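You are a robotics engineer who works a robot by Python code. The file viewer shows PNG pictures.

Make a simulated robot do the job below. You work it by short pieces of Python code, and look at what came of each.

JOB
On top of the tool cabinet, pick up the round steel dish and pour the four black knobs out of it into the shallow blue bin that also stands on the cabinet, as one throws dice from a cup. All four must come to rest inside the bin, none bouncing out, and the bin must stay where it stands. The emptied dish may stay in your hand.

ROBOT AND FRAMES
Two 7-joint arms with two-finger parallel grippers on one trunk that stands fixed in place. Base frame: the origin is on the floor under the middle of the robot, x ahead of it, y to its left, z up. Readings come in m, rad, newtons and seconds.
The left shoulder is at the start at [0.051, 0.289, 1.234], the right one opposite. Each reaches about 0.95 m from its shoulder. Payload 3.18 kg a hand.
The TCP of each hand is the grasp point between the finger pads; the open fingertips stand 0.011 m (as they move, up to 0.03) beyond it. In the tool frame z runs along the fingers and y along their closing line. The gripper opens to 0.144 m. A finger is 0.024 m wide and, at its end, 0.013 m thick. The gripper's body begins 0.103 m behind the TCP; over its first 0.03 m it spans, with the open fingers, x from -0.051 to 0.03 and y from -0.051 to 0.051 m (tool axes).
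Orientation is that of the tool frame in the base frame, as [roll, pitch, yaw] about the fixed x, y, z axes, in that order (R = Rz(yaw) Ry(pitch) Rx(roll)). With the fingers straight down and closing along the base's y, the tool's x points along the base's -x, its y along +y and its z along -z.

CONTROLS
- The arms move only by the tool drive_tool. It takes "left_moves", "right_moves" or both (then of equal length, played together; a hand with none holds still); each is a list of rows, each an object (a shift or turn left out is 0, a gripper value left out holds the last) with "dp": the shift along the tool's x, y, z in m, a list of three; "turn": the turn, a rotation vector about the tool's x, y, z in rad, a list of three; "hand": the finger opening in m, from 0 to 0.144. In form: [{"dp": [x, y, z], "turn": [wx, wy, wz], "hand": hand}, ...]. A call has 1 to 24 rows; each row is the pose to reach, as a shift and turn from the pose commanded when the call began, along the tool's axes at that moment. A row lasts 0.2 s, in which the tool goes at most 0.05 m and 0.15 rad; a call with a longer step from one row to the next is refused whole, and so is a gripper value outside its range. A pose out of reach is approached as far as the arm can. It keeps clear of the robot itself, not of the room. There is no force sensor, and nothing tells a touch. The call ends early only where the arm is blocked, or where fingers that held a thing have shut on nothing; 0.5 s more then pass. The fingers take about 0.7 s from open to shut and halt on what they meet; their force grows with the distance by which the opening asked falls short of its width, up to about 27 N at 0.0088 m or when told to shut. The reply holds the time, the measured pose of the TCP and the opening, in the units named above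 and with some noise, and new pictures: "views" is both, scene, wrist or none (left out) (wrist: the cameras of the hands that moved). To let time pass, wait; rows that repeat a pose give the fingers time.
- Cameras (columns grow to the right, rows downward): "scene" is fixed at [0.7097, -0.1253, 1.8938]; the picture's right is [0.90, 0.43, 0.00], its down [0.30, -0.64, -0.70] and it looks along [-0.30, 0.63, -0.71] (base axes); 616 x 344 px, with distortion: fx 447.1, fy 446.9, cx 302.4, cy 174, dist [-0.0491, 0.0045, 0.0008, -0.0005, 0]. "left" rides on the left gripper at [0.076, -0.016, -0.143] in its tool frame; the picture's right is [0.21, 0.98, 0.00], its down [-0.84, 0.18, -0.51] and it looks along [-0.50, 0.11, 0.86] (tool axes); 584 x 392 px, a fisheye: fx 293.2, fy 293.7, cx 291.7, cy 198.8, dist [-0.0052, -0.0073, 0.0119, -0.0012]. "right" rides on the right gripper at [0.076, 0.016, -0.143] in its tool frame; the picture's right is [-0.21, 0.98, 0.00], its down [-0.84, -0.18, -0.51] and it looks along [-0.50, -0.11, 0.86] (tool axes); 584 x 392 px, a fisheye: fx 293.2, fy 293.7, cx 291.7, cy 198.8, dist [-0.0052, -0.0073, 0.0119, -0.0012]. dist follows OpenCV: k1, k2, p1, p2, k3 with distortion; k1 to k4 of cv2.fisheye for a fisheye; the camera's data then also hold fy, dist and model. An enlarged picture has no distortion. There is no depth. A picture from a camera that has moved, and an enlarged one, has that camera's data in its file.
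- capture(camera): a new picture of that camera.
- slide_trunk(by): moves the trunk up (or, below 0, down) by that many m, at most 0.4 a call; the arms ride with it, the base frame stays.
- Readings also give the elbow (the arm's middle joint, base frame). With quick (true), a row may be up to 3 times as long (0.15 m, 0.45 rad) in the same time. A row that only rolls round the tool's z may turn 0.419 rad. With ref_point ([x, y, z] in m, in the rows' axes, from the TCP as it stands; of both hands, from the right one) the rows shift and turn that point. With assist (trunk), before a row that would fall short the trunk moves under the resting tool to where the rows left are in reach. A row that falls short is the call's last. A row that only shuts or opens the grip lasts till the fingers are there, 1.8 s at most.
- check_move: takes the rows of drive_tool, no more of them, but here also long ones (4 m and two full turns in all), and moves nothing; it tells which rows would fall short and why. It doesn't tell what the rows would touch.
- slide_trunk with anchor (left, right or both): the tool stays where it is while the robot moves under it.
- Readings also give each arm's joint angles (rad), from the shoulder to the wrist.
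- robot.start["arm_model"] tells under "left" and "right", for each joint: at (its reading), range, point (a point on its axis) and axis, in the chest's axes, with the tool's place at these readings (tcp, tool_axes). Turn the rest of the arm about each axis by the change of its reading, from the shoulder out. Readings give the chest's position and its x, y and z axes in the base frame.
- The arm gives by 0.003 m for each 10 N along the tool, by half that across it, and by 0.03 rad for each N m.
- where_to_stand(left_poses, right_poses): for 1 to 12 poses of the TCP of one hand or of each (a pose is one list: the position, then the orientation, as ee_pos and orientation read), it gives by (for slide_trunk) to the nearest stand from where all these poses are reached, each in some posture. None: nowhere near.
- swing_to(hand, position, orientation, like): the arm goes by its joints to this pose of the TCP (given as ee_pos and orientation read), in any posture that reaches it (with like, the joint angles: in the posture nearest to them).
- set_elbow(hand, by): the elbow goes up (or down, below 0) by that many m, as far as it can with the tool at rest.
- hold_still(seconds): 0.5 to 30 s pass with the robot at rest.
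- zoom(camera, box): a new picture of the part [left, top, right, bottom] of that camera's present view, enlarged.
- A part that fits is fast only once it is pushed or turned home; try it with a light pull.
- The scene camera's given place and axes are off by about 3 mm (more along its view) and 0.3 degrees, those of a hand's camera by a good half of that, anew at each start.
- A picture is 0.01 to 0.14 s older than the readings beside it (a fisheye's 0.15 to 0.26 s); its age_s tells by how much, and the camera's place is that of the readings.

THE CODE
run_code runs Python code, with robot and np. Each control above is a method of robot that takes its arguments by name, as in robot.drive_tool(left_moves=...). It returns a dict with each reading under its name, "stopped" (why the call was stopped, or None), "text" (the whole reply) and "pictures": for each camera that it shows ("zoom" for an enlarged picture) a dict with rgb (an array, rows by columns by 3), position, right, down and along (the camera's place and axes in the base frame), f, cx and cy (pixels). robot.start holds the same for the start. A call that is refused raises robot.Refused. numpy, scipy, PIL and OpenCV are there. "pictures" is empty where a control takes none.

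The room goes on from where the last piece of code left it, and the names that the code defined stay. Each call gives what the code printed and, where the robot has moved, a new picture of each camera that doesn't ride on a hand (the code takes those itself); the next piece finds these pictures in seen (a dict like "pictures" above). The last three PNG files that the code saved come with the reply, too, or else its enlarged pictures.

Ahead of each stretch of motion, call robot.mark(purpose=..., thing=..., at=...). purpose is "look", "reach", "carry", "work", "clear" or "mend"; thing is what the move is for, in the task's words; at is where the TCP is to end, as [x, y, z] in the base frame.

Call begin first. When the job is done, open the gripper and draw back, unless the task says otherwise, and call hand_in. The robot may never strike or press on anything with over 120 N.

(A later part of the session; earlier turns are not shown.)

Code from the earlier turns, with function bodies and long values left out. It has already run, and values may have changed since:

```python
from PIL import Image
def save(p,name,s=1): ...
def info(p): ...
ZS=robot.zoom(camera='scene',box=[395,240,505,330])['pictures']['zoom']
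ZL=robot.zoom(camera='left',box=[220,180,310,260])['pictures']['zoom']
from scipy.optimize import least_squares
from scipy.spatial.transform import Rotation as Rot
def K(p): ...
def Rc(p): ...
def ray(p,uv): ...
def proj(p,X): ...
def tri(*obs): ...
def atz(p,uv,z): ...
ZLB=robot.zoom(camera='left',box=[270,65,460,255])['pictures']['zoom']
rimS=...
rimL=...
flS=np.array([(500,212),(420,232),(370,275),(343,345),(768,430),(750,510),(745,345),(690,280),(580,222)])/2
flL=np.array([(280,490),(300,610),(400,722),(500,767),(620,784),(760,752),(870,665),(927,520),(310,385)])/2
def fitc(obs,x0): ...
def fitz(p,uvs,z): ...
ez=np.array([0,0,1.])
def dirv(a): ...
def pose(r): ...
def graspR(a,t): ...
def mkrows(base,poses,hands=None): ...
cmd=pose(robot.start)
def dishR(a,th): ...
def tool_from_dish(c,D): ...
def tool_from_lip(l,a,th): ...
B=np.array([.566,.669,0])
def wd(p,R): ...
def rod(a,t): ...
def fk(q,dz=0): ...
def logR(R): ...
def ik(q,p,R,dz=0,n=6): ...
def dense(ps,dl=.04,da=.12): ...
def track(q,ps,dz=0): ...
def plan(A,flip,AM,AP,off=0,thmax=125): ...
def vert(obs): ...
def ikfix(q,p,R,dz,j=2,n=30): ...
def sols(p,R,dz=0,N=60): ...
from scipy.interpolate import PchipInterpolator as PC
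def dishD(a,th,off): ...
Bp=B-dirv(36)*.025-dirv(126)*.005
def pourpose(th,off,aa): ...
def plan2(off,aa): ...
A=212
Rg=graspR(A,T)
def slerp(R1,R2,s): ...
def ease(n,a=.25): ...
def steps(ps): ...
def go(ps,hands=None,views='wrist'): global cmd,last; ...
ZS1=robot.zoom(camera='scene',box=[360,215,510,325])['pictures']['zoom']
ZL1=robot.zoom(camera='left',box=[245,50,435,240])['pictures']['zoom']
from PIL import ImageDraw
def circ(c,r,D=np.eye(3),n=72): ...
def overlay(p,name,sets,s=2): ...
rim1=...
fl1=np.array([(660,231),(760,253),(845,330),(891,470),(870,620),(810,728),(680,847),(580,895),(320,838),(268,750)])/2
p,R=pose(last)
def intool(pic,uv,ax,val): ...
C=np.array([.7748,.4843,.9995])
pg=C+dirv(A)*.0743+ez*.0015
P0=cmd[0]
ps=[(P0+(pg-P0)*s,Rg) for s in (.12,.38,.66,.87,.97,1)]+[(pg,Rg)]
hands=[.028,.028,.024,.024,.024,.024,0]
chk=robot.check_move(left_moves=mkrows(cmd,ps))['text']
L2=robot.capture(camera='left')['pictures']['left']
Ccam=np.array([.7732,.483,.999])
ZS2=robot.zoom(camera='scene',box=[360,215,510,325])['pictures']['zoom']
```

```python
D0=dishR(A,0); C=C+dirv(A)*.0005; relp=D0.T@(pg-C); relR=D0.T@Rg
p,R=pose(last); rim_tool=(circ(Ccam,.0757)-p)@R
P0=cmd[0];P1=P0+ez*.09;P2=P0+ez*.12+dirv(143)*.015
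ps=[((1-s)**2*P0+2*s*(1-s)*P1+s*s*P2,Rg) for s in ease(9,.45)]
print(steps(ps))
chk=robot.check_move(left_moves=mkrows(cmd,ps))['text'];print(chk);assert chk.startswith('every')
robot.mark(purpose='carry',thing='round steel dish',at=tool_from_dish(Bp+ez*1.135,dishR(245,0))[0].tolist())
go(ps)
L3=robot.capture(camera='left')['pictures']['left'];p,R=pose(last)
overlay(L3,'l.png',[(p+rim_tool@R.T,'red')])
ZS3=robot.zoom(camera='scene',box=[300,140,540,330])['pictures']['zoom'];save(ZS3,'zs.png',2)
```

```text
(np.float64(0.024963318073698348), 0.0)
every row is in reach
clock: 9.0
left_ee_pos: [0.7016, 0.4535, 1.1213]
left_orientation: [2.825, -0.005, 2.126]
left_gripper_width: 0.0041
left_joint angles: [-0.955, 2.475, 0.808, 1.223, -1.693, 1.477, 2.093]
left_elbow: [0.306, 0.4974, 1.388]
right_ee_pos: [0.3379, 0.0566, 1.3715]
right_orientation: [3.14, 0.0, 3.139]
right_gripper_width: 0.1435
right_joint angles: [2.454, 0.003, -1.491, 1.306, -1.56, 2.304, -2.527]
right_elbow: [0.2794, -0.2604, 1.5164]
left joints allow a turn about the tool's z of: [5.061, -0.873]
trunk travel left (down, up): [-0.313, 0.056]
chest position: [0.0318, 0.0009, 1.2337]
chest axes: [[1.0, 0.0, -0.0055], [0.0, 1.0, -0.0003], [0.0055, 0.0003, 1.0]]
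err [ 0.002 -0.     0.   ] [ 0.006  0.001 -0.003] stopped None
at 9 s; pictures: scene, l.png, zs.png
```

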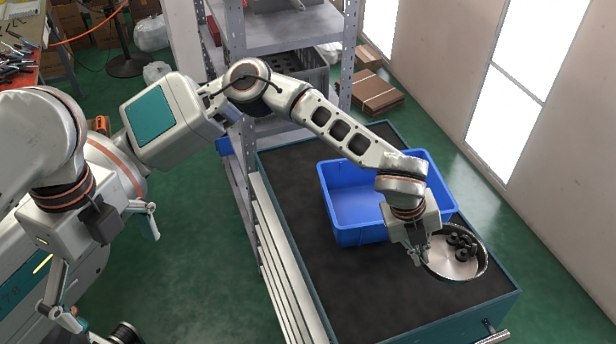

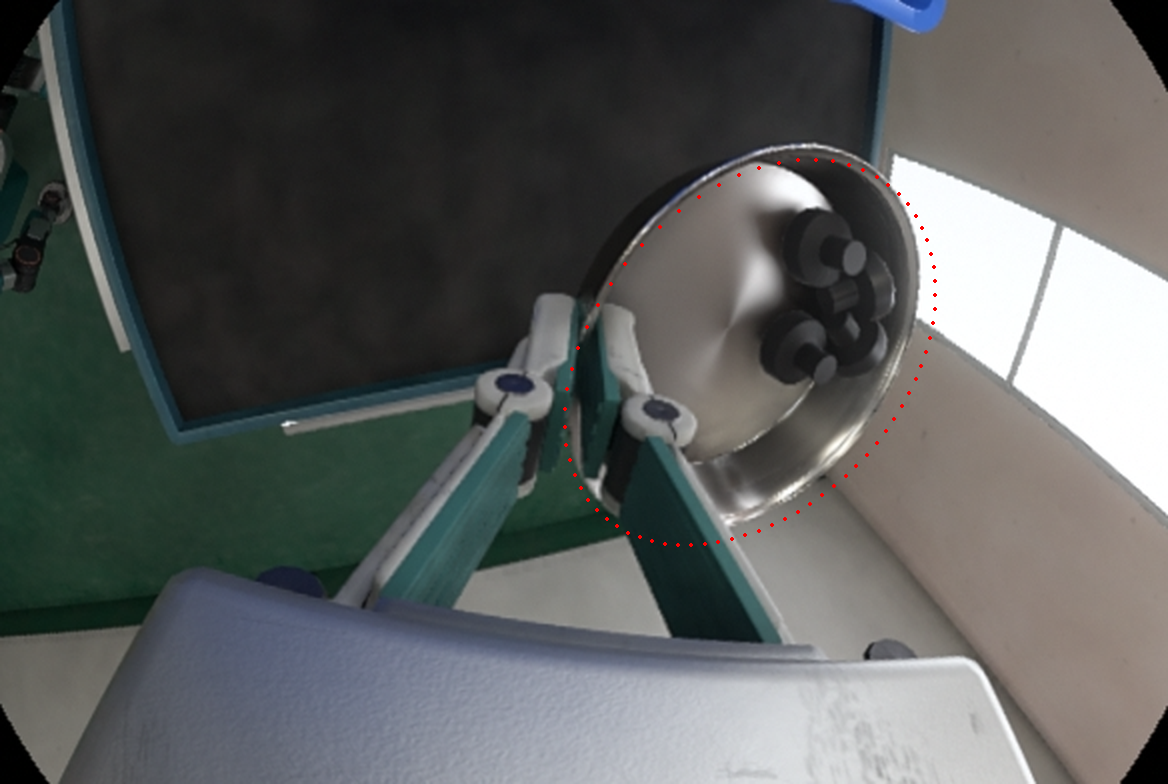

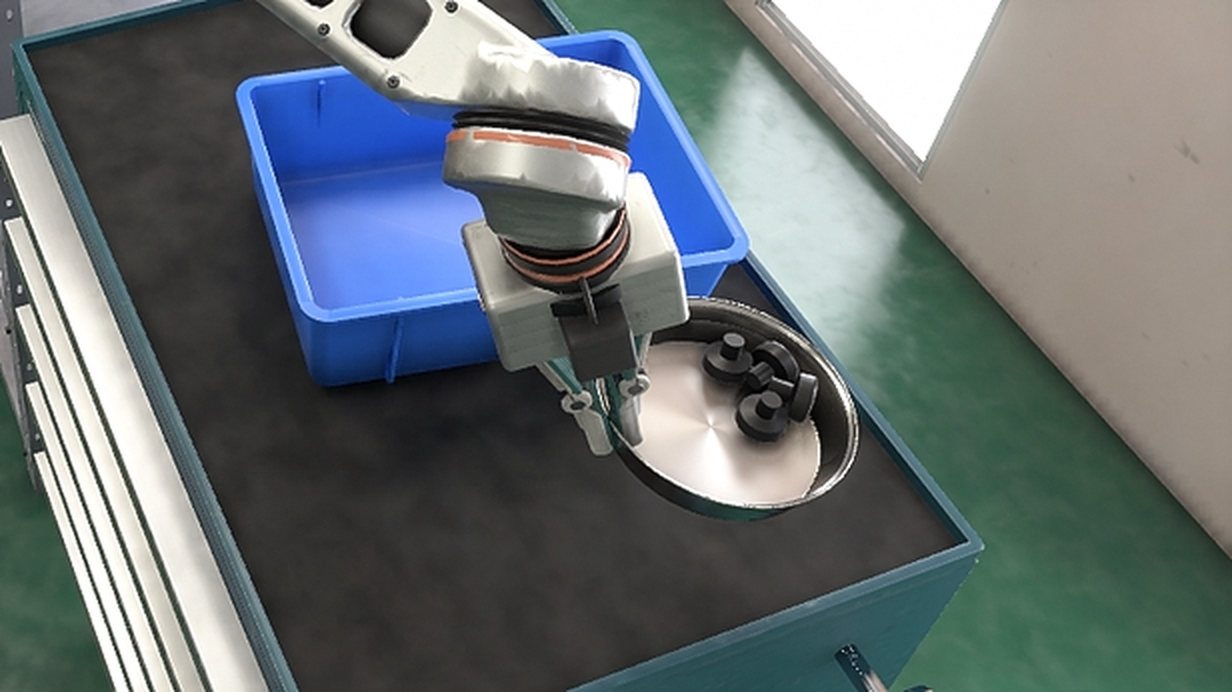

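```python
r3=np.array([(810,144),(740,157),(680,196),(630,252),(600,300),(870,165),(905,210),(919,280),(908,355),(875,425),(820,480),(745,521),(582,472)])/2
s3=np.array([(700,296),(760,308),(820,350),(853,400),(858,440),(842,478),(808,503),(750,509),(690,490),(645,460)])/2
p,R=pose(last)
def fitdish(obs,c0,D0_):
    def res(x):
        D=D0_@Rot.from_rotvec([x[3],x[4],0]).as_matrix();n=D[:,2];r=[]
        for pic,uvs,sh_ in obs:
            for uv in uvs:
                o,d=ray(pic,uv);o=o+sh_;q=o+d*((x[:3]-o)@n)/(d@n);r.append(np.linalg.norm(q-x[:3])-.0756)
        return r
    s=least_squares(res,[*c0,0,0]);return s.x[:3],D0_@Rot.from_rotvec([s.x[3],s.x[4],0]).as_matrix(),np.degrees(s.x[3:]),np.std(s.fun)
c3,D3,ang,sd=fitdish([(L3,r3,np.array([.0016,.0013,0])),(ZS3,s3,np.array([-.0032,-.0055,0]))],p-D0@relp,D0)
print(c3,ang,sd,p-D0@relp)
print(fitdish([(L3,r3,np.array([.0016,.0013,0]))],p-D0@relp,D0))
```

```text
[0.762 0.495 1.115] [ 1.175 -3.279] 0.001225724802031303 [0.764 0.493 1.12 ]
(array([0.765, 0.496, 1.112]), array([[-0.848,  0.53 ,  0.009],
       [-0.529, -0.847,  0.053],
       [ 0.036,  0.04 ,  0.999]]), array([ 2.28 , -2.036]), np.float64(0.001061455335023215))
at 9 s; pictures: none, as the robot has not moved
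```

```python
cs=np.array([atz(ZLB,np.array(uv)/2,1.059) for uv in [(135,407),(700,155),(772,190),(905,860),(98,468),(358,1048),(410,1068),(680,980)]])
u=dirv(36);v=dirv(126);print('bin edges',np.c_[(cs-B)@u,(cs-B)@v])
c3=np.array([.7635,.495,1.114]);D3=D0@Rot.from_rotvec(np.radians([0,-3,0])).as_matrix()
relp=D3.T@(cmd[0]-c3); relR=D3.T@cmd[1]
aa=[243,258,277,299,315,321];OFF=-12
Bp=B-u*.02-v*.008
def pourpose(th):
    z=PC([0,30,60,90,115,130],[1.142,1.125,1.102,1.095,1.108,1.14])(th)
    a=PC([0,30,60,90,115,130],aa)(th)
    return Bp+ez*z,dishD(a,th,OFF)
cE=Bp+ez*1.142;P1=c3+(cE-c3)*.15;P1[2]=1.155;P2=c3+(cE-c3)*.6;P2[2]=1.152
carry=[((1-s)**3*c3+3*s*(1-s)**2*P1+3*s*s*(1-s)*P2+s**3*cE,slerp(D3,dishR(aa[0],0),s)) for s in ease(12,.3)]
ths=ease(24,.15)*122
pour=[pourpose(t) for t in ths]
# bin wall points
per=[(a,b) for a in np.linspace(-1,1,60) for b in(-1,1)]+[(a,b) for b in np.linspace(-1,1,45) for a in(-1,1)]
W=np.array([B+u*a*hu+v*b*hv+ez*z for a,b in per for hu,hv,z in((.162,.122,1.06),(.148,.108,1.06),(.145,.10,1.04),(.142,.102,1.02),(.14,.10,1.0))])
from scipy.spatial import cKDTree
tree=cKDTree(W)
def box(x,y,z): return np.array([(a,b,c) for a in np.linspace(*x,7) for b in np.linspace(*y,7) for c in np.linspace(*z,9)])
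H=np.vstack([box((-.051,.035),(-.051,.051),(-.19,-.103)),box((.03,.1),(-.04,.01),(-.19,-.125)),box((-.015,.015),(-.04,.04),(-.1,-.02)),box((-.06,.06),(-.06,.06),(-.32,-.19))])
for nm,seq in(('carry',carry),('pour',pour)):
    for c,D in seq:
        pt,Rt=tool_from_dish(c,D);X=np.vstack([circ(c,.076,D),circ(c-D[:,2]*.045,.066,D)]);Y=pt+H@Rt.T
        print(nm,c,'dish clr %.3f low %.3f hand clr %.3f low %.3f'%(tree.query(X)[0].min(),X[:,2].min(),tree.query(Y)[0].min(),Y[:,2].min()))
pc=[tool_from_dish(*x) for x in carry];pp=[tool_from_dish(*x) for x in pour]
print(steps(pc),steps(pc+pp))
print(robot.check_move(left_moves=mkrows(cmd,pc[1::2]+pp[1::2]+[tool_from_dish(*pourpose(130))]))['text'])
Q,E=track(np.array(last['left_joint angles']),[cmd]+pc+pp);print(np.c_[Q[1:],E,[fk(q)[2][3] for q in Q[1:]]][::3])
```

```text
bin edges [[-0.163 -0.098]
 [-0.163  0.096]
 [-0.144  0.115]
 [ 0.129  0.114]
 [-0.149 -0.118]
 [ 0.131 -0.12 ]
 [ 0.151 -0.102]
 [ 0.152  0.017]]
carry [0.762 0.496 1.116] dish clr 0.068 low 1.068 hand clr 0.132 low 1.130
carry [0.756 0.5   1.122] dish clr 0.063 low 1.073 hand clr 0.132 low 1.135
carry [0.745 0.508 1.13 ] dish clr 0.053 low 1.082 hand clr 0.130 low 1.142
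carry [0.727 0.522 1.138] dish clr 0.042 low 1.090 hand clr 0.125 low 1.150
carry [0.704 0.539 1.144] dish clr 0.038 low 1.097 hand clr 0.116 low 1.155
carry [0.678 0.558 1.147] dish clr 0.041 low 1.100 hand clr 0.107 low 1.158
carry [0.65  0.579 1.148] dish clr 0.042 low 1.102 hand clr 0.100 low 1.158
carry [0.621 0.601 1.148] dish clr 0.042 low 1.102 hand clr 0.097 low 1.157
carry [0.592 0.623 1.146] dish clr 0.041 low 1.100 hand clr 0.094 low 1.154
carry [0.571 0.638 1.144] dish clr 0.041 low 1.099 hand clr 0.093 low 1.152
carry [0.559 0.648 1.142] dish clr 0.047 low 1.097 hand clr 0.091 low 1.150
carry [0.555 0.651 1.142] dish clr 0.050 low 1.097 hand clr 0.091 low 1.149
pour [0.555 0.651 1.142] dish clr 0.050 low 1.096 hand clr 0.092 low 1.151
pour [0.555 0.651 1.14 ] dish clr 0.050 low 1.092 hand clr 0.096 low 1.154
pour [0.555 0.651 1.138] dish clr 0.049 low 1.085 hand clr 0.102 low 1.161
pour [0.555 0.651 1.135] dish clr 0.049 low 1.076 hand clr 0.111 low 1.169
pour [0.555 0.651 1.132] dish clr 0.048 low 1.068 hand clr 0.120 low 1.177
pour [0.555 0.651 1.128] dish clr 0.048 low 1.059 hand clr 0.128 low 1.179
pour [0.555 0.651 1.124] dish clr 0.047 low 1.052 hand clr 0.135 low 1.177
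pour [0.555 0.651 1.119] dish clr 0.046 low 1.044 hand clr 0.139 low 1.174
pour [0.555 0.651 1.114] dish clr 0.045 low 1.036 hand clr 0.141 low 1.169
pour [0.555 0.651 1.109] dish clr 0.045 low 1.030 hand clr 0.142 low 1.164
pour [0.555 0.651 1.104] dish clr 0.046 low 1.025 hand clr 0.143 low 1.159
pour [0.555 0.651 1.102] dish clr 0.048 low 1.022 hand clr 0.138 low 1.156
pour [0.555 0.651 1.1  ] dish clr 0.051 low 1.021 hand clr 0.132 low 1.152
pour [0.555 0.651 1.098] dish clr 0.053 low 1.021 hand clr 0.125 low 1.148
pour [0.555 0.651 1.096] dish clr 0.053 low 1.022 hand clr 0.115 low 1.144
pour [0.555 0.651 1.095] dish clr 0.050 low 1.020 hand clr 0.102 low 1.140
pour [0.555 0.651 1.095] dish clr 0.043 low 1.019 hand clr 0.090 low 1.136
pour [0.555 0.651 1.096] dish clr 0.036 low 1.021 hand clr 0.078 low 1.134
pour [0.555 0.651 1.099] dish clr 0.032 low 1.025 hand clr 0.068 low 1.126
pour [0.555 0.651 1.103] dish clr 0.032 low 1.031 hand clr 0.059 low 1.107
pour [0.555 0.651 1.108] dish clr 0.031 low 1.039 hand clr 0.048 low 1.082
pour [0.555 0.651 1.113] dish clr 0.034 low 1.046 hand clr 0.042 low 1.062
pour [0.555 0.651 1.118] dish clr 0.038 low 1.053 hand clr 0.038 low 1.052
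pour [0.555 0.651 1.119] dish clr 0.040 low 1.055 hand clr 0.037 low 1.049
(np.float64(0.03196051921355613), 0.06470450952783396) (np.float64(0.03196051921355613), 0.13096761840132456)
every row is in reach
[[-0.947  2.471  0.808  1.229 -1.696  1.483  2.103  0.     0.308  0.498  1.39 ]
 [-0.863  2.418  0.784  1.323 -1.766  1.558  2.229  0.     0.285  0.514  1.403]
 [-0.715  2.252  0.729  1.533 -1.919  1.679  2.402  0.     0.231  0.559  1.403]
 [-0.546  2.067  0.629  1.707 -2.086  1.814  2.494  0.     0.172  0.601  1.382]
 [-0.505  2.03   0.601  1.723 -2.108  1.847  2.498  0.     0.16   0.608  1.376]
 [-0.572  2.05   0.663  1.515 -1.915  1.889  2.415  0.     0.173  0.603  1.375]
 [-0.681  2.056  0.728  1.223 -1.67   1.955  2.329  0.     0.189  0.601  1.365]
 [-0.717  2.048  0.72   1.103 -1.525  1.957  2.317  0.     0.192  0.603  1.357]
 [-0.739  2.026  0.691  1.014 -1.365  1.936  2.327  0.     0.19   0.607  1.348]
 [-0.739  1.979  0.654  0.971 -1.202  1.886  2.366  0.     0.179  0.616  1.336]
 [-0.712  1.904  0.624  0.979 -1.056  1.805  2.439  0.     0.16   0.627  1.32 ]
 [-0.654  1.783  0.621  1.048 -0.959  1.678  2.555  0.     0.129  0.641  1.293]
 [-0.567  1.63   0.629  1.15  -0.916  1.534  2.683  0.     0.094  0.652  1.253]
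 [-0.539  1.456  0.713  1.264 -0.912  1.39   2.797  0.     0.061  0.653  1.203]
 [-0.661  1.328  0.845  1.382 -0.784  1.204  2.833  0.     0.028  0.648  1.17 ]
 [-0.72   1.197  0.866  1.508 -0.528  0.987  2.738  0.    -0.007  0.637  1.137]
 [-0.711  1.134  0.836  1.563 -0.347  0.905  2.611  0.    -0.02   0.629  1.12 ]]
at 9 s; pictures: scene
```

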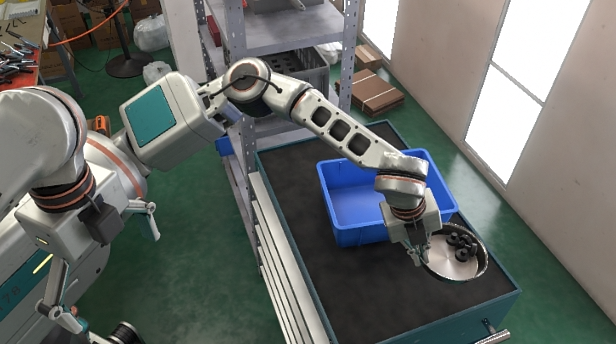

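```python
robot.mark(purpose='carry',thing='round steel dish',at=pc[-1][0].tolist())
go(pc)
L4=robot.capture(camera='left')['pictures']['left'];p,R=pose(last)
rimW=np.array([B+u*(a*.158-.005)+v*(b*.117-.002)+ez*1.059 for a,b in per])
overlay(L4,'l.png',[(p+rim_tool@R.T,'red'),(rimW,'yellow')])
ZS4=robot.zoom(camera='scene',box=[260,90,500,280])['pictures']['zoom'];save(ZS4,'zs.png',2)
print(robot.check_move(left_moves=mkrows(cmd,pp))['text'])
```

```text
clock: 11.9
left_ee_pos: [0.5228, 0.5828, 1.1451]
left_orientation: [2.779, 0.004, 2.667]
left_gripper_width: 0.0041
left_joint angles: [-0.422, 2.094, 0.454, 1.731, -2.0, 1.726, 2.548]
left_elbow: [0.1575, 0.5985, 1.3955]
right_ee_pos: [0.3377, 0.0565, 1.3716]
right_orientation: [3.14, 0.0, 3.139]
right_gripper_width: 0.1435
right_joint angles: [2.454, 0.003, -1.491, 1.306, -1.56, 2.304, -2.527]
right_elbow: [0.2794, -0.2604, 1.5164]
left joints allow a turn about the tool's z of: [5.585, -0.524]
trunk travel left (down, up): [-0.313, 0.056]
chest position: [0.0316, 0.0009, 1.2338]
chest axes: [[1.0, 0.0, -0.0053], [-0.0001, 1.0, -0.0002], [0.0053, 0.0002, 1.0]]
err [0.002 0.    0.   ] [-0.005 -0.002 -0.003] stopped None
every row is in reach
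at 12 s; pictures: scene, l.png, zs.png
```

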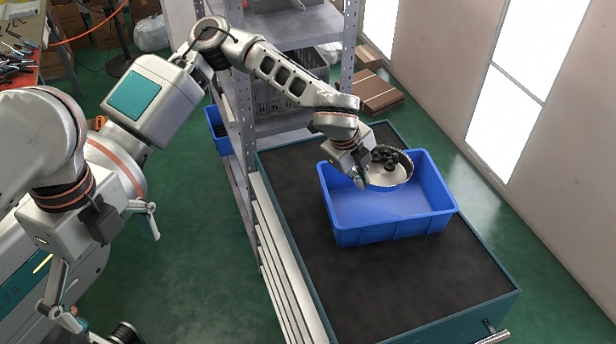

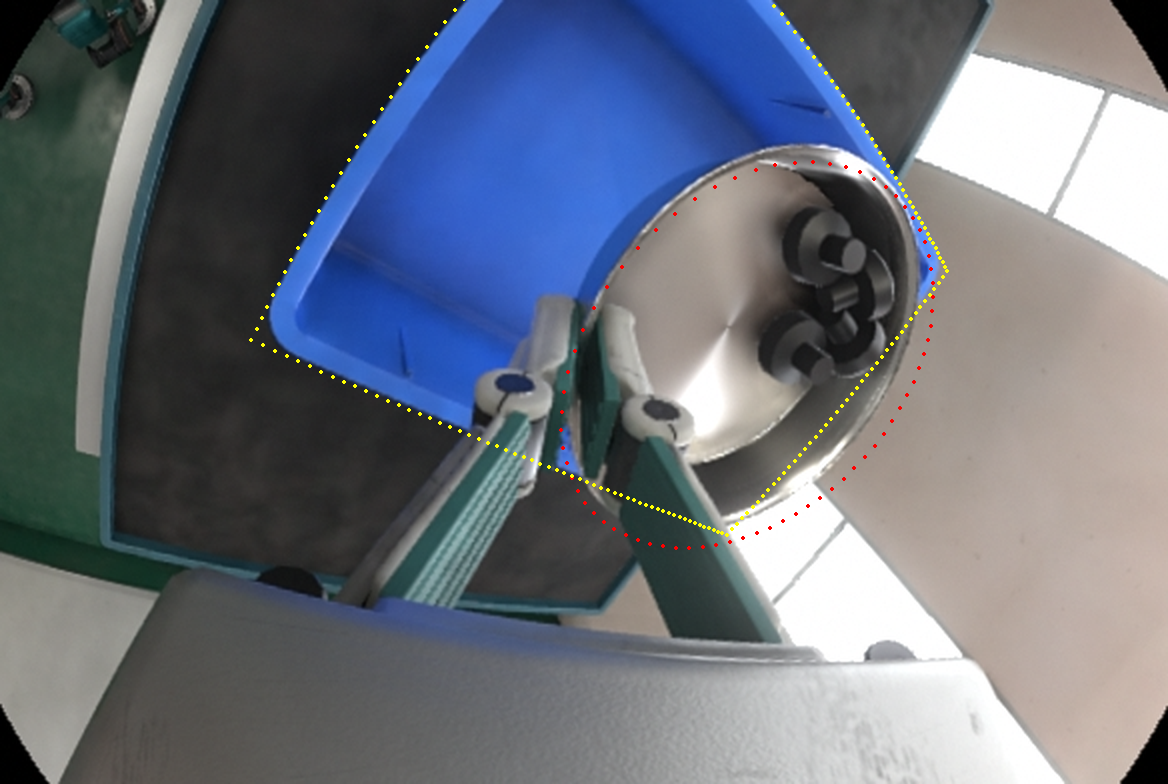

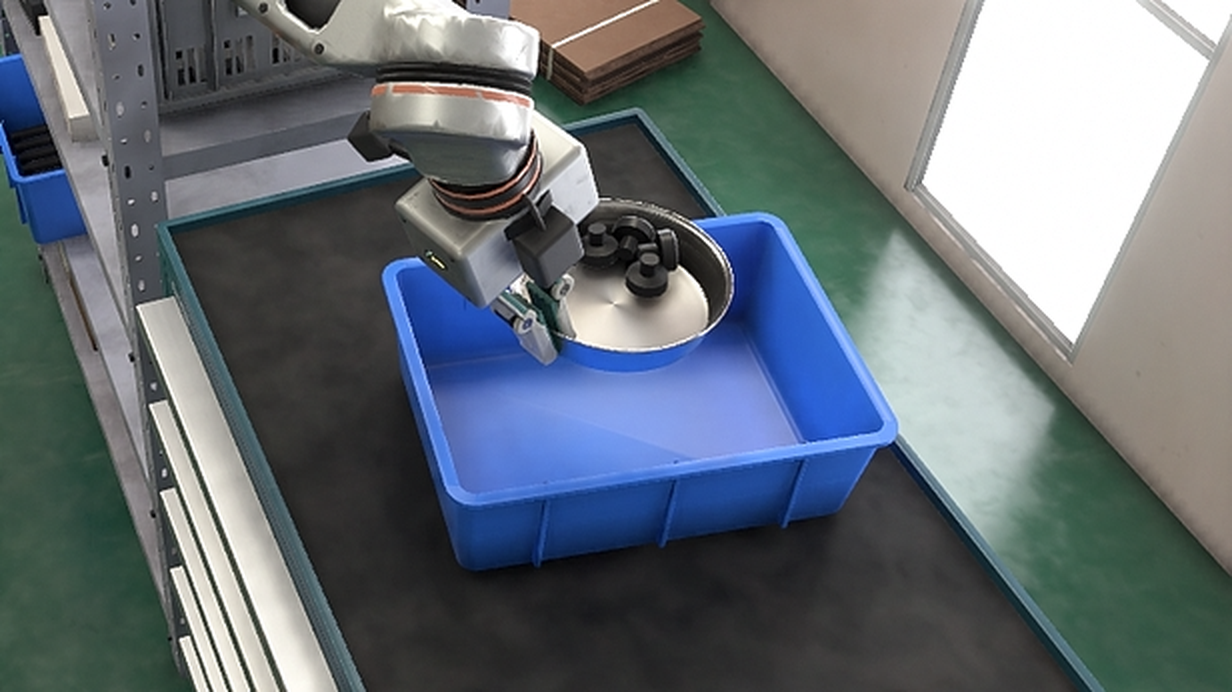

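```python
pour=[pourpose(t) for t in ease(24,.15)*119]
pp=[tool_from_dish(c+v*.004*(i+1)/24,D) for i,(c,D) in enumerate(pour)]
chk=robot.check_move(left_moves=mkrows(cmd,pp))['text'];print(chk,steps(pp));assert chk.startswith('every')
robot.mark(purpose='work',thing='pour the four black knobs from the steel dish into the blue bin',at=pp[-1][0].tolist())
go(pp)
L5=robot.capture(camera='left')['pictures']['left'];p,R=pose(last)
overlay(L5,'l.png',[(p+rim_tool@R.T,'red')])
ZS5=robot.zoom(camera='scene',box=[260,90,500,280])['pictures']['zoom'];save(ZS5,'zs.png',2)
```

```text
every row is in reach (np.float64(0.006751431293371906), 0.12774906650431428)
clock: 17.2
left_ee_pos: [0.5136, 0.6621, 1.1774]
left_orientation: [-1.427, 0.187, -2.017]
left_gripper_width: 0.0041
left_joint angles: [-0.6, 1.124, 0.813, 1.52, -0.559, 0.976, 2.74]
left_elbow: [-0.0095, 0.6262, 1.1128]
right_ee_pos: [0.3376, 0.0565, 1.3715]
right_orientation: [3.14, 0.0, 3.139]
right_gripper_width: 0.1435
right_joint angles: [2.454, 0.003, -1.491, 1.306, -1.56, 2.304, -2.527]
right_elbow: [0.2794, -0.2604, 1.5164]
left joints allow a turn about the tool's z of: [6.109, -0.524]
trunk travel left (down, up): [-0.313, 0.056]
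chest position: [0.0316, 0.0009, 1.2337]
chest axes: [[1.0, 0.0, -0.0053], [0.0, 1.0, -0.0002], [0.0053, 0.0002, 1.0]]
err [0.002 0.001 0.   ] [ 0.006  0.003 -0.004] stopped None
at 18 s; pictures: scene, l.png, zs.png
```

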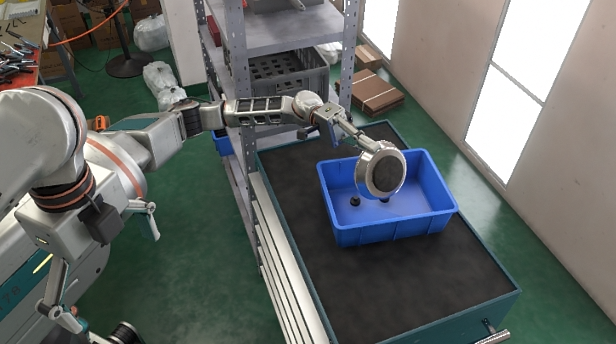

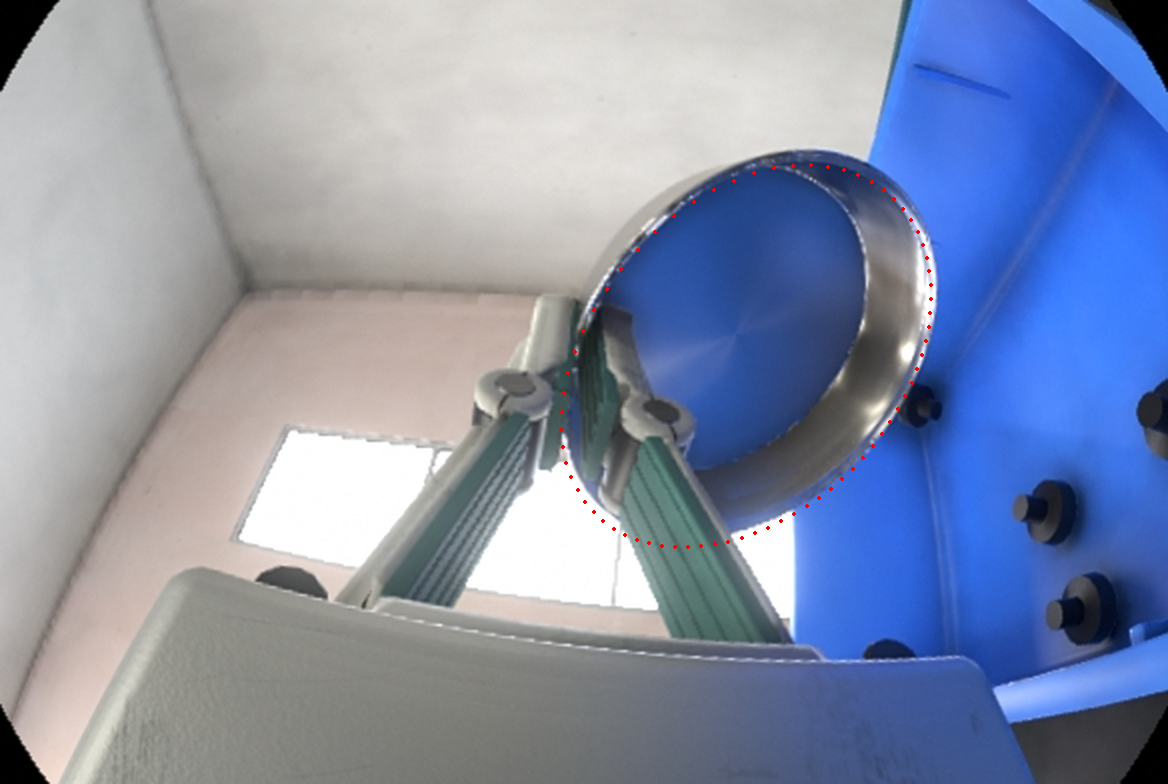

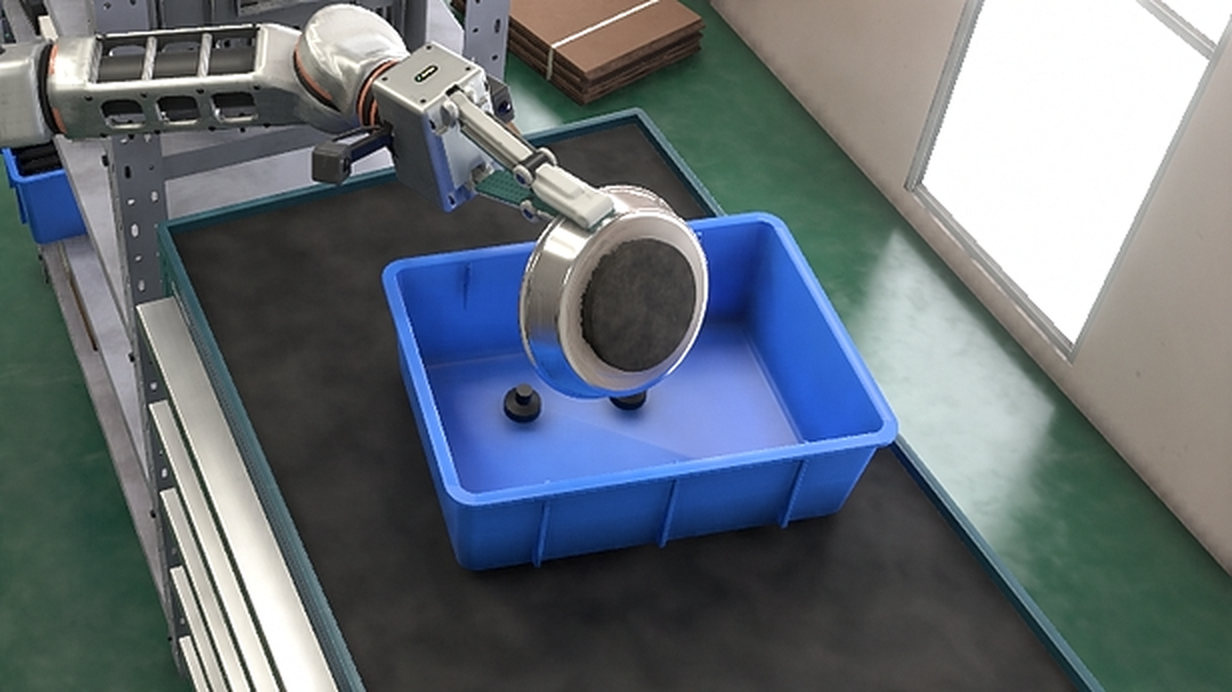

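```python
back=[]
for s in ease(20,.15):
    c,D=pourpose(119*(1-s))
    c=pour[-1][0]+v*.004+ez*.11*(1-(1-s)**2)+np.array([-.07,-.12,0])*s**1.3
    back.append((c,D))
for c,D in back[::2]:
    pt,Rt=tool_from_dish(c,D);X=np.vstack([circ(c,.076,D),circ(c-D[:,2]*.045,.066,D)]);Y=pt+H@Rt.T
    print(c,'dish clr %.3f hand clr %.3f wd %.2f'%(tree.query(X)[0].min(),tree.query(Y)[0].min(),wd(pt,Rt)))
    assert tree.query(X)[0].min()>.03 and tree.query(Y)[0].min()>.03
pb=[tool_from_dish(*x) for x in back]
chk=robot.check_move(left_moves=mkrows(cmd,pb))['text'];print(chk,steps(pb));assert chk.startswith('every')
if steps(pb)[1]>.149:
    back=[(pour[-1][0]+v*.004+ez*.11*(1-(1-s)**2)+np.array([-.07,-.12,0])*s**1.3,pourpose(119*(1-s))[1]) for s in ease(22,.15)]
    pb=[tool_from_dish(*x) for x in back];print(steps(pb))
robot.mark(purpose='clear',thing='emptied steel dish, away from the blue bin',at=pb[-1][0].tolist())
go(pb)
L6=robot.capture(camera='left')['pictures']['left'];overlay(L6,'l.png',[(rimW,'yellow')])
ZB2=robot.zoom(camera='scene',box=[300,135,475,260])['pictures']['zoom'];save(ZB2,'zb.png',2)
```

```text
[0.552 0.654 1.116] dish clr 0.038 hand clr 0.047 wd 0.55
[0.549 0.649 1.132] dish clr 0.045 hand clr 0.089 wd 0.56
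[0.543 0.639 1.154] dish clr 0.056 hand clr 0.142 wd 0.59
[0.536 0.626 1.173] dish clr 0.070 hand clr 0.178 wd 0.61
[0.528 0.613 1.189] dish clr 0.075 hand clr 0.193 wd 0.62
[0.519 0.598 1.202] dish clr 0.079 hand clr 0.203 wd 0.62
[0.51  0.582 1.212] dish clr 0.087 hand clr 0.208 wd 0.59
[0.5   0.565 1.219] dish clr 0.098 hand clr 0.209 wd 0.54
[0.49  0.547 1.223] dish clr 0.110 hand clr 0.201 wd 0.48
[0.483 0.536 1.223] dish clr 0.118 hand clr 0.192 wd 0.44
every row is in reach (np.float64(0.01684032128684239), 0.1531950351337693)
(np.float64(0.015373549568780058), 0.13936631334833485)
clock: 23.2
left_ee_pos: [0.4509, 0.4671, 1.2252]
left_orientation: [2.78, -0.001, 2.669]
left_gripper_width: 0.0041
left_joint angles: [-0.428, 2.073, 0.853, 1.984, -2.164, 2.239, 2.569]
left_elbow: [0.1505, 0.5951, 1.4026]
right_ee_pos: [0.3376, 0.0565, 1.3716]
right_orientation: [3.14, 0.0, 3.139]
right_gripper_width: 0.1435
right_joint angles: [2.454, 0.003, -1.491, 1.307, -1.56, 2.304, -2.525]
right_elbow: [0.2794, -0.2604, 1.5164]
left joints allow a turn about the tool's z of: [5.585, -0.873]
trunk travel left (down, up): [-0.313, 0.056]
chest position: [0.0315, 0.0009, 1.2338]
chest axes: [[1.0, 0.0, -0.0052], [0.0, 1.0, -0.0003], [0.0052, 0.0003, 1.0]]
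err [ 0.002  0.001 -0.001] [-0.004  0.003 -0.001] stopped None
at 23 s; pictures: scene, l.png, zb.png
```

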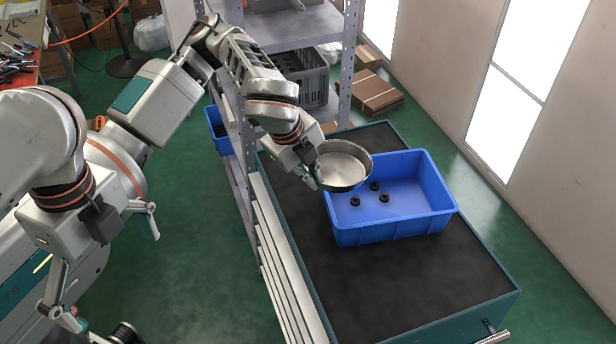

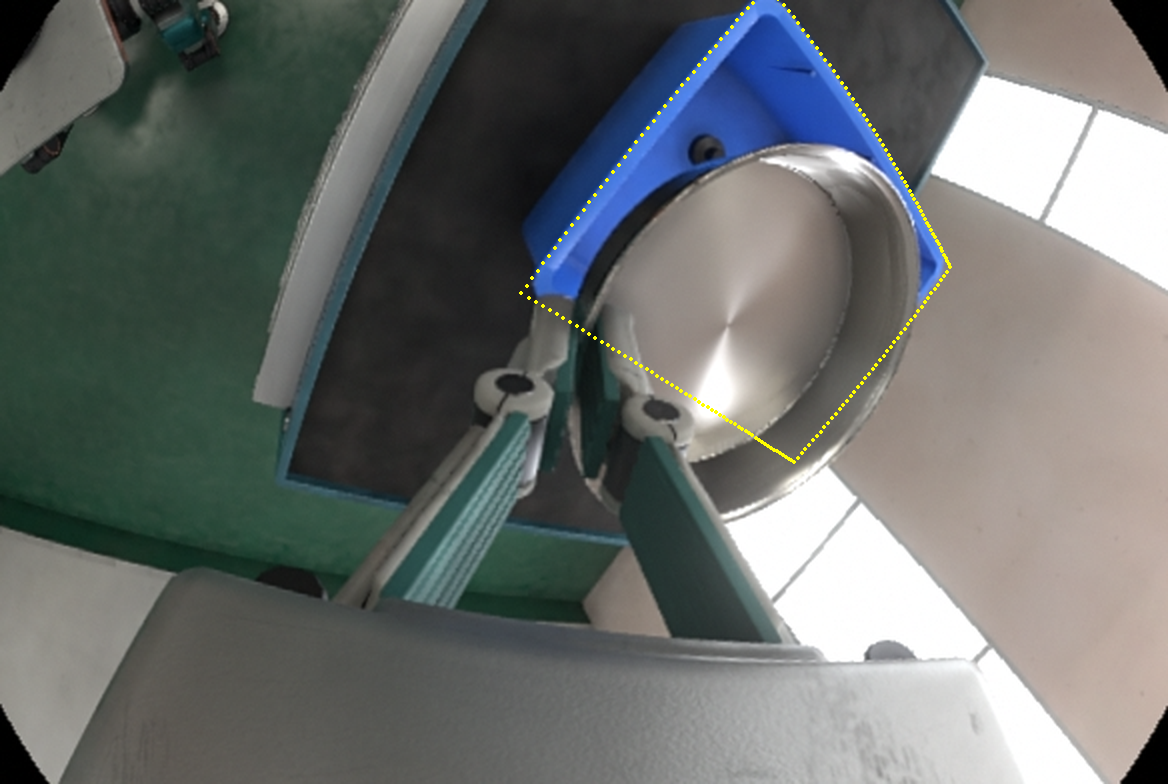

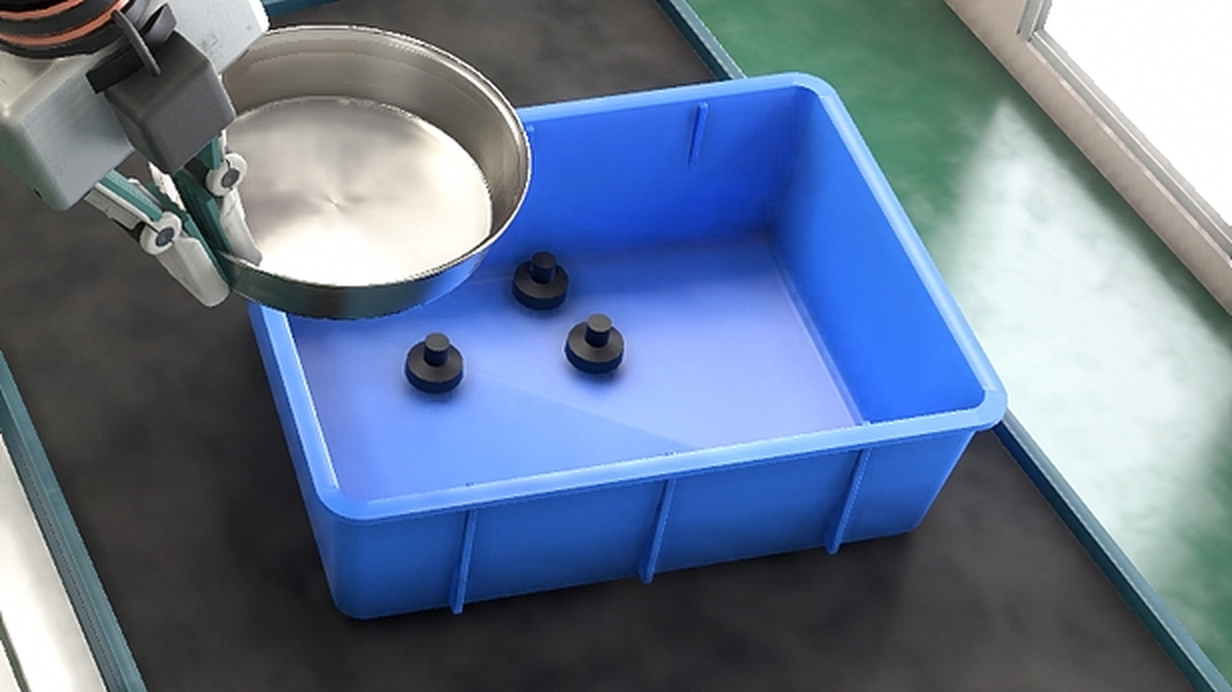

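```python
for uv in [(459,203),(527,256),(546,304),(583,208)]:
    X=atz(L5,uv,.97);print(X,'in bin axes',round((X-B)@u+.005,3),round((X-B)@v+.002,3),'scene px',proj(ZB2,X)*2)
Image.fromarray(L5['rgb'][150:350,400:584].astype(np.uint8)).resize((920,1000),Image.LANCZOS).save('crop.png')
ZR=robot.zoom(camera='right',box=[480,80,584,230])['pictures']['zoom'];save(ZR,'zr.png',1.5)
```

```text
[0.733 0.664 0.97 ] in bin axes 0.138 -0.1 scene px [[905.853 527.588]]
[0.568 0.701 0.97 ] in bin axes 0.025 0.027 scene px [[591.42  360.837]]
[0.527 0.732 0.97 ] in bin axes 0.011 0.075 scene px [[534.485 294.673]]
[0.506 0.653 0.97 ] in bin axes -0.052 0.024 scene px [[442.587 386.579]]
at 23 s; pictures: crop.png, zr.png
```

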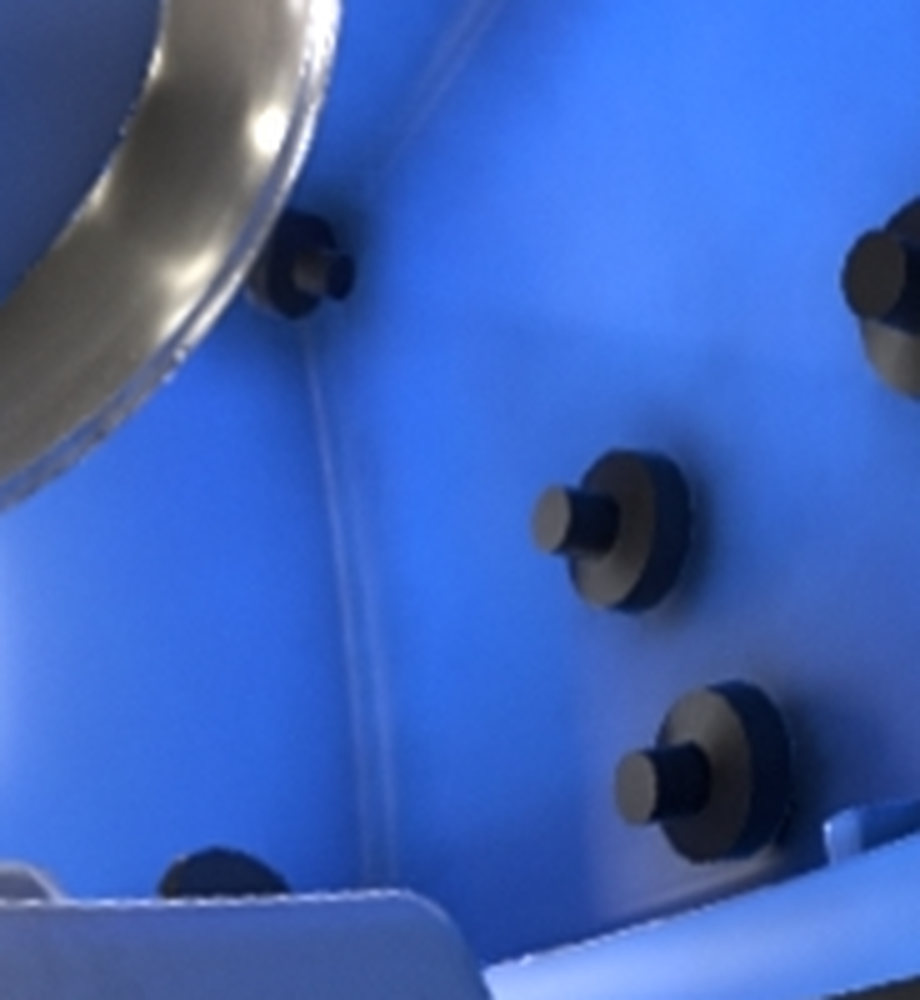

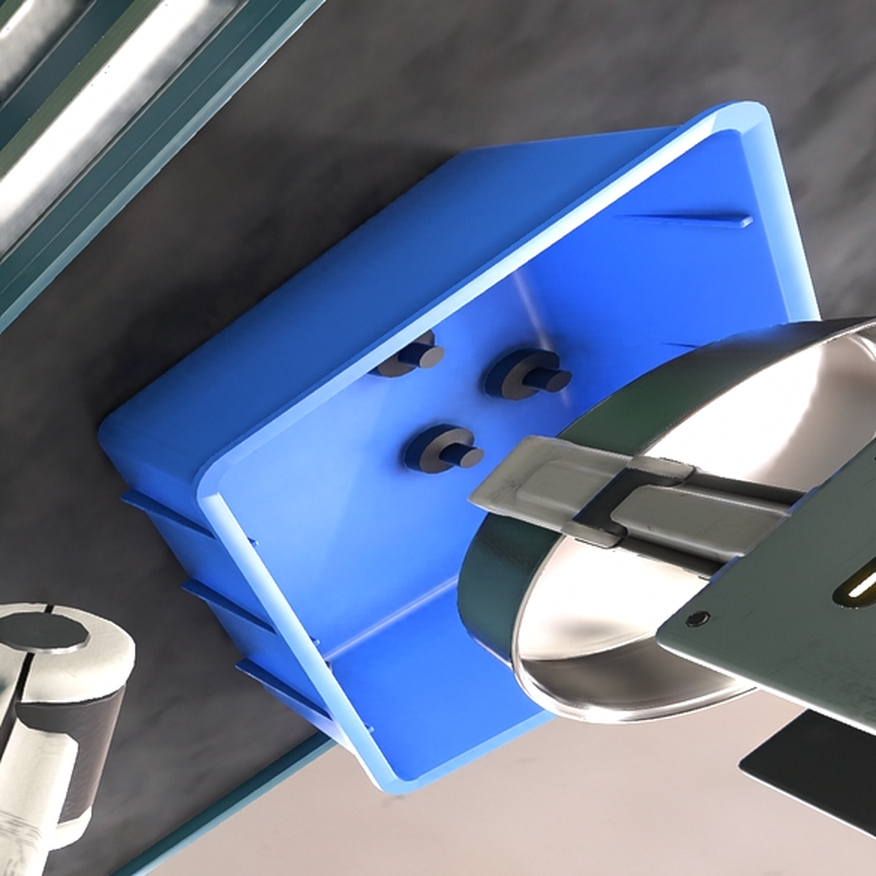

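Request:
hand_in()

```text
Handed in.
```

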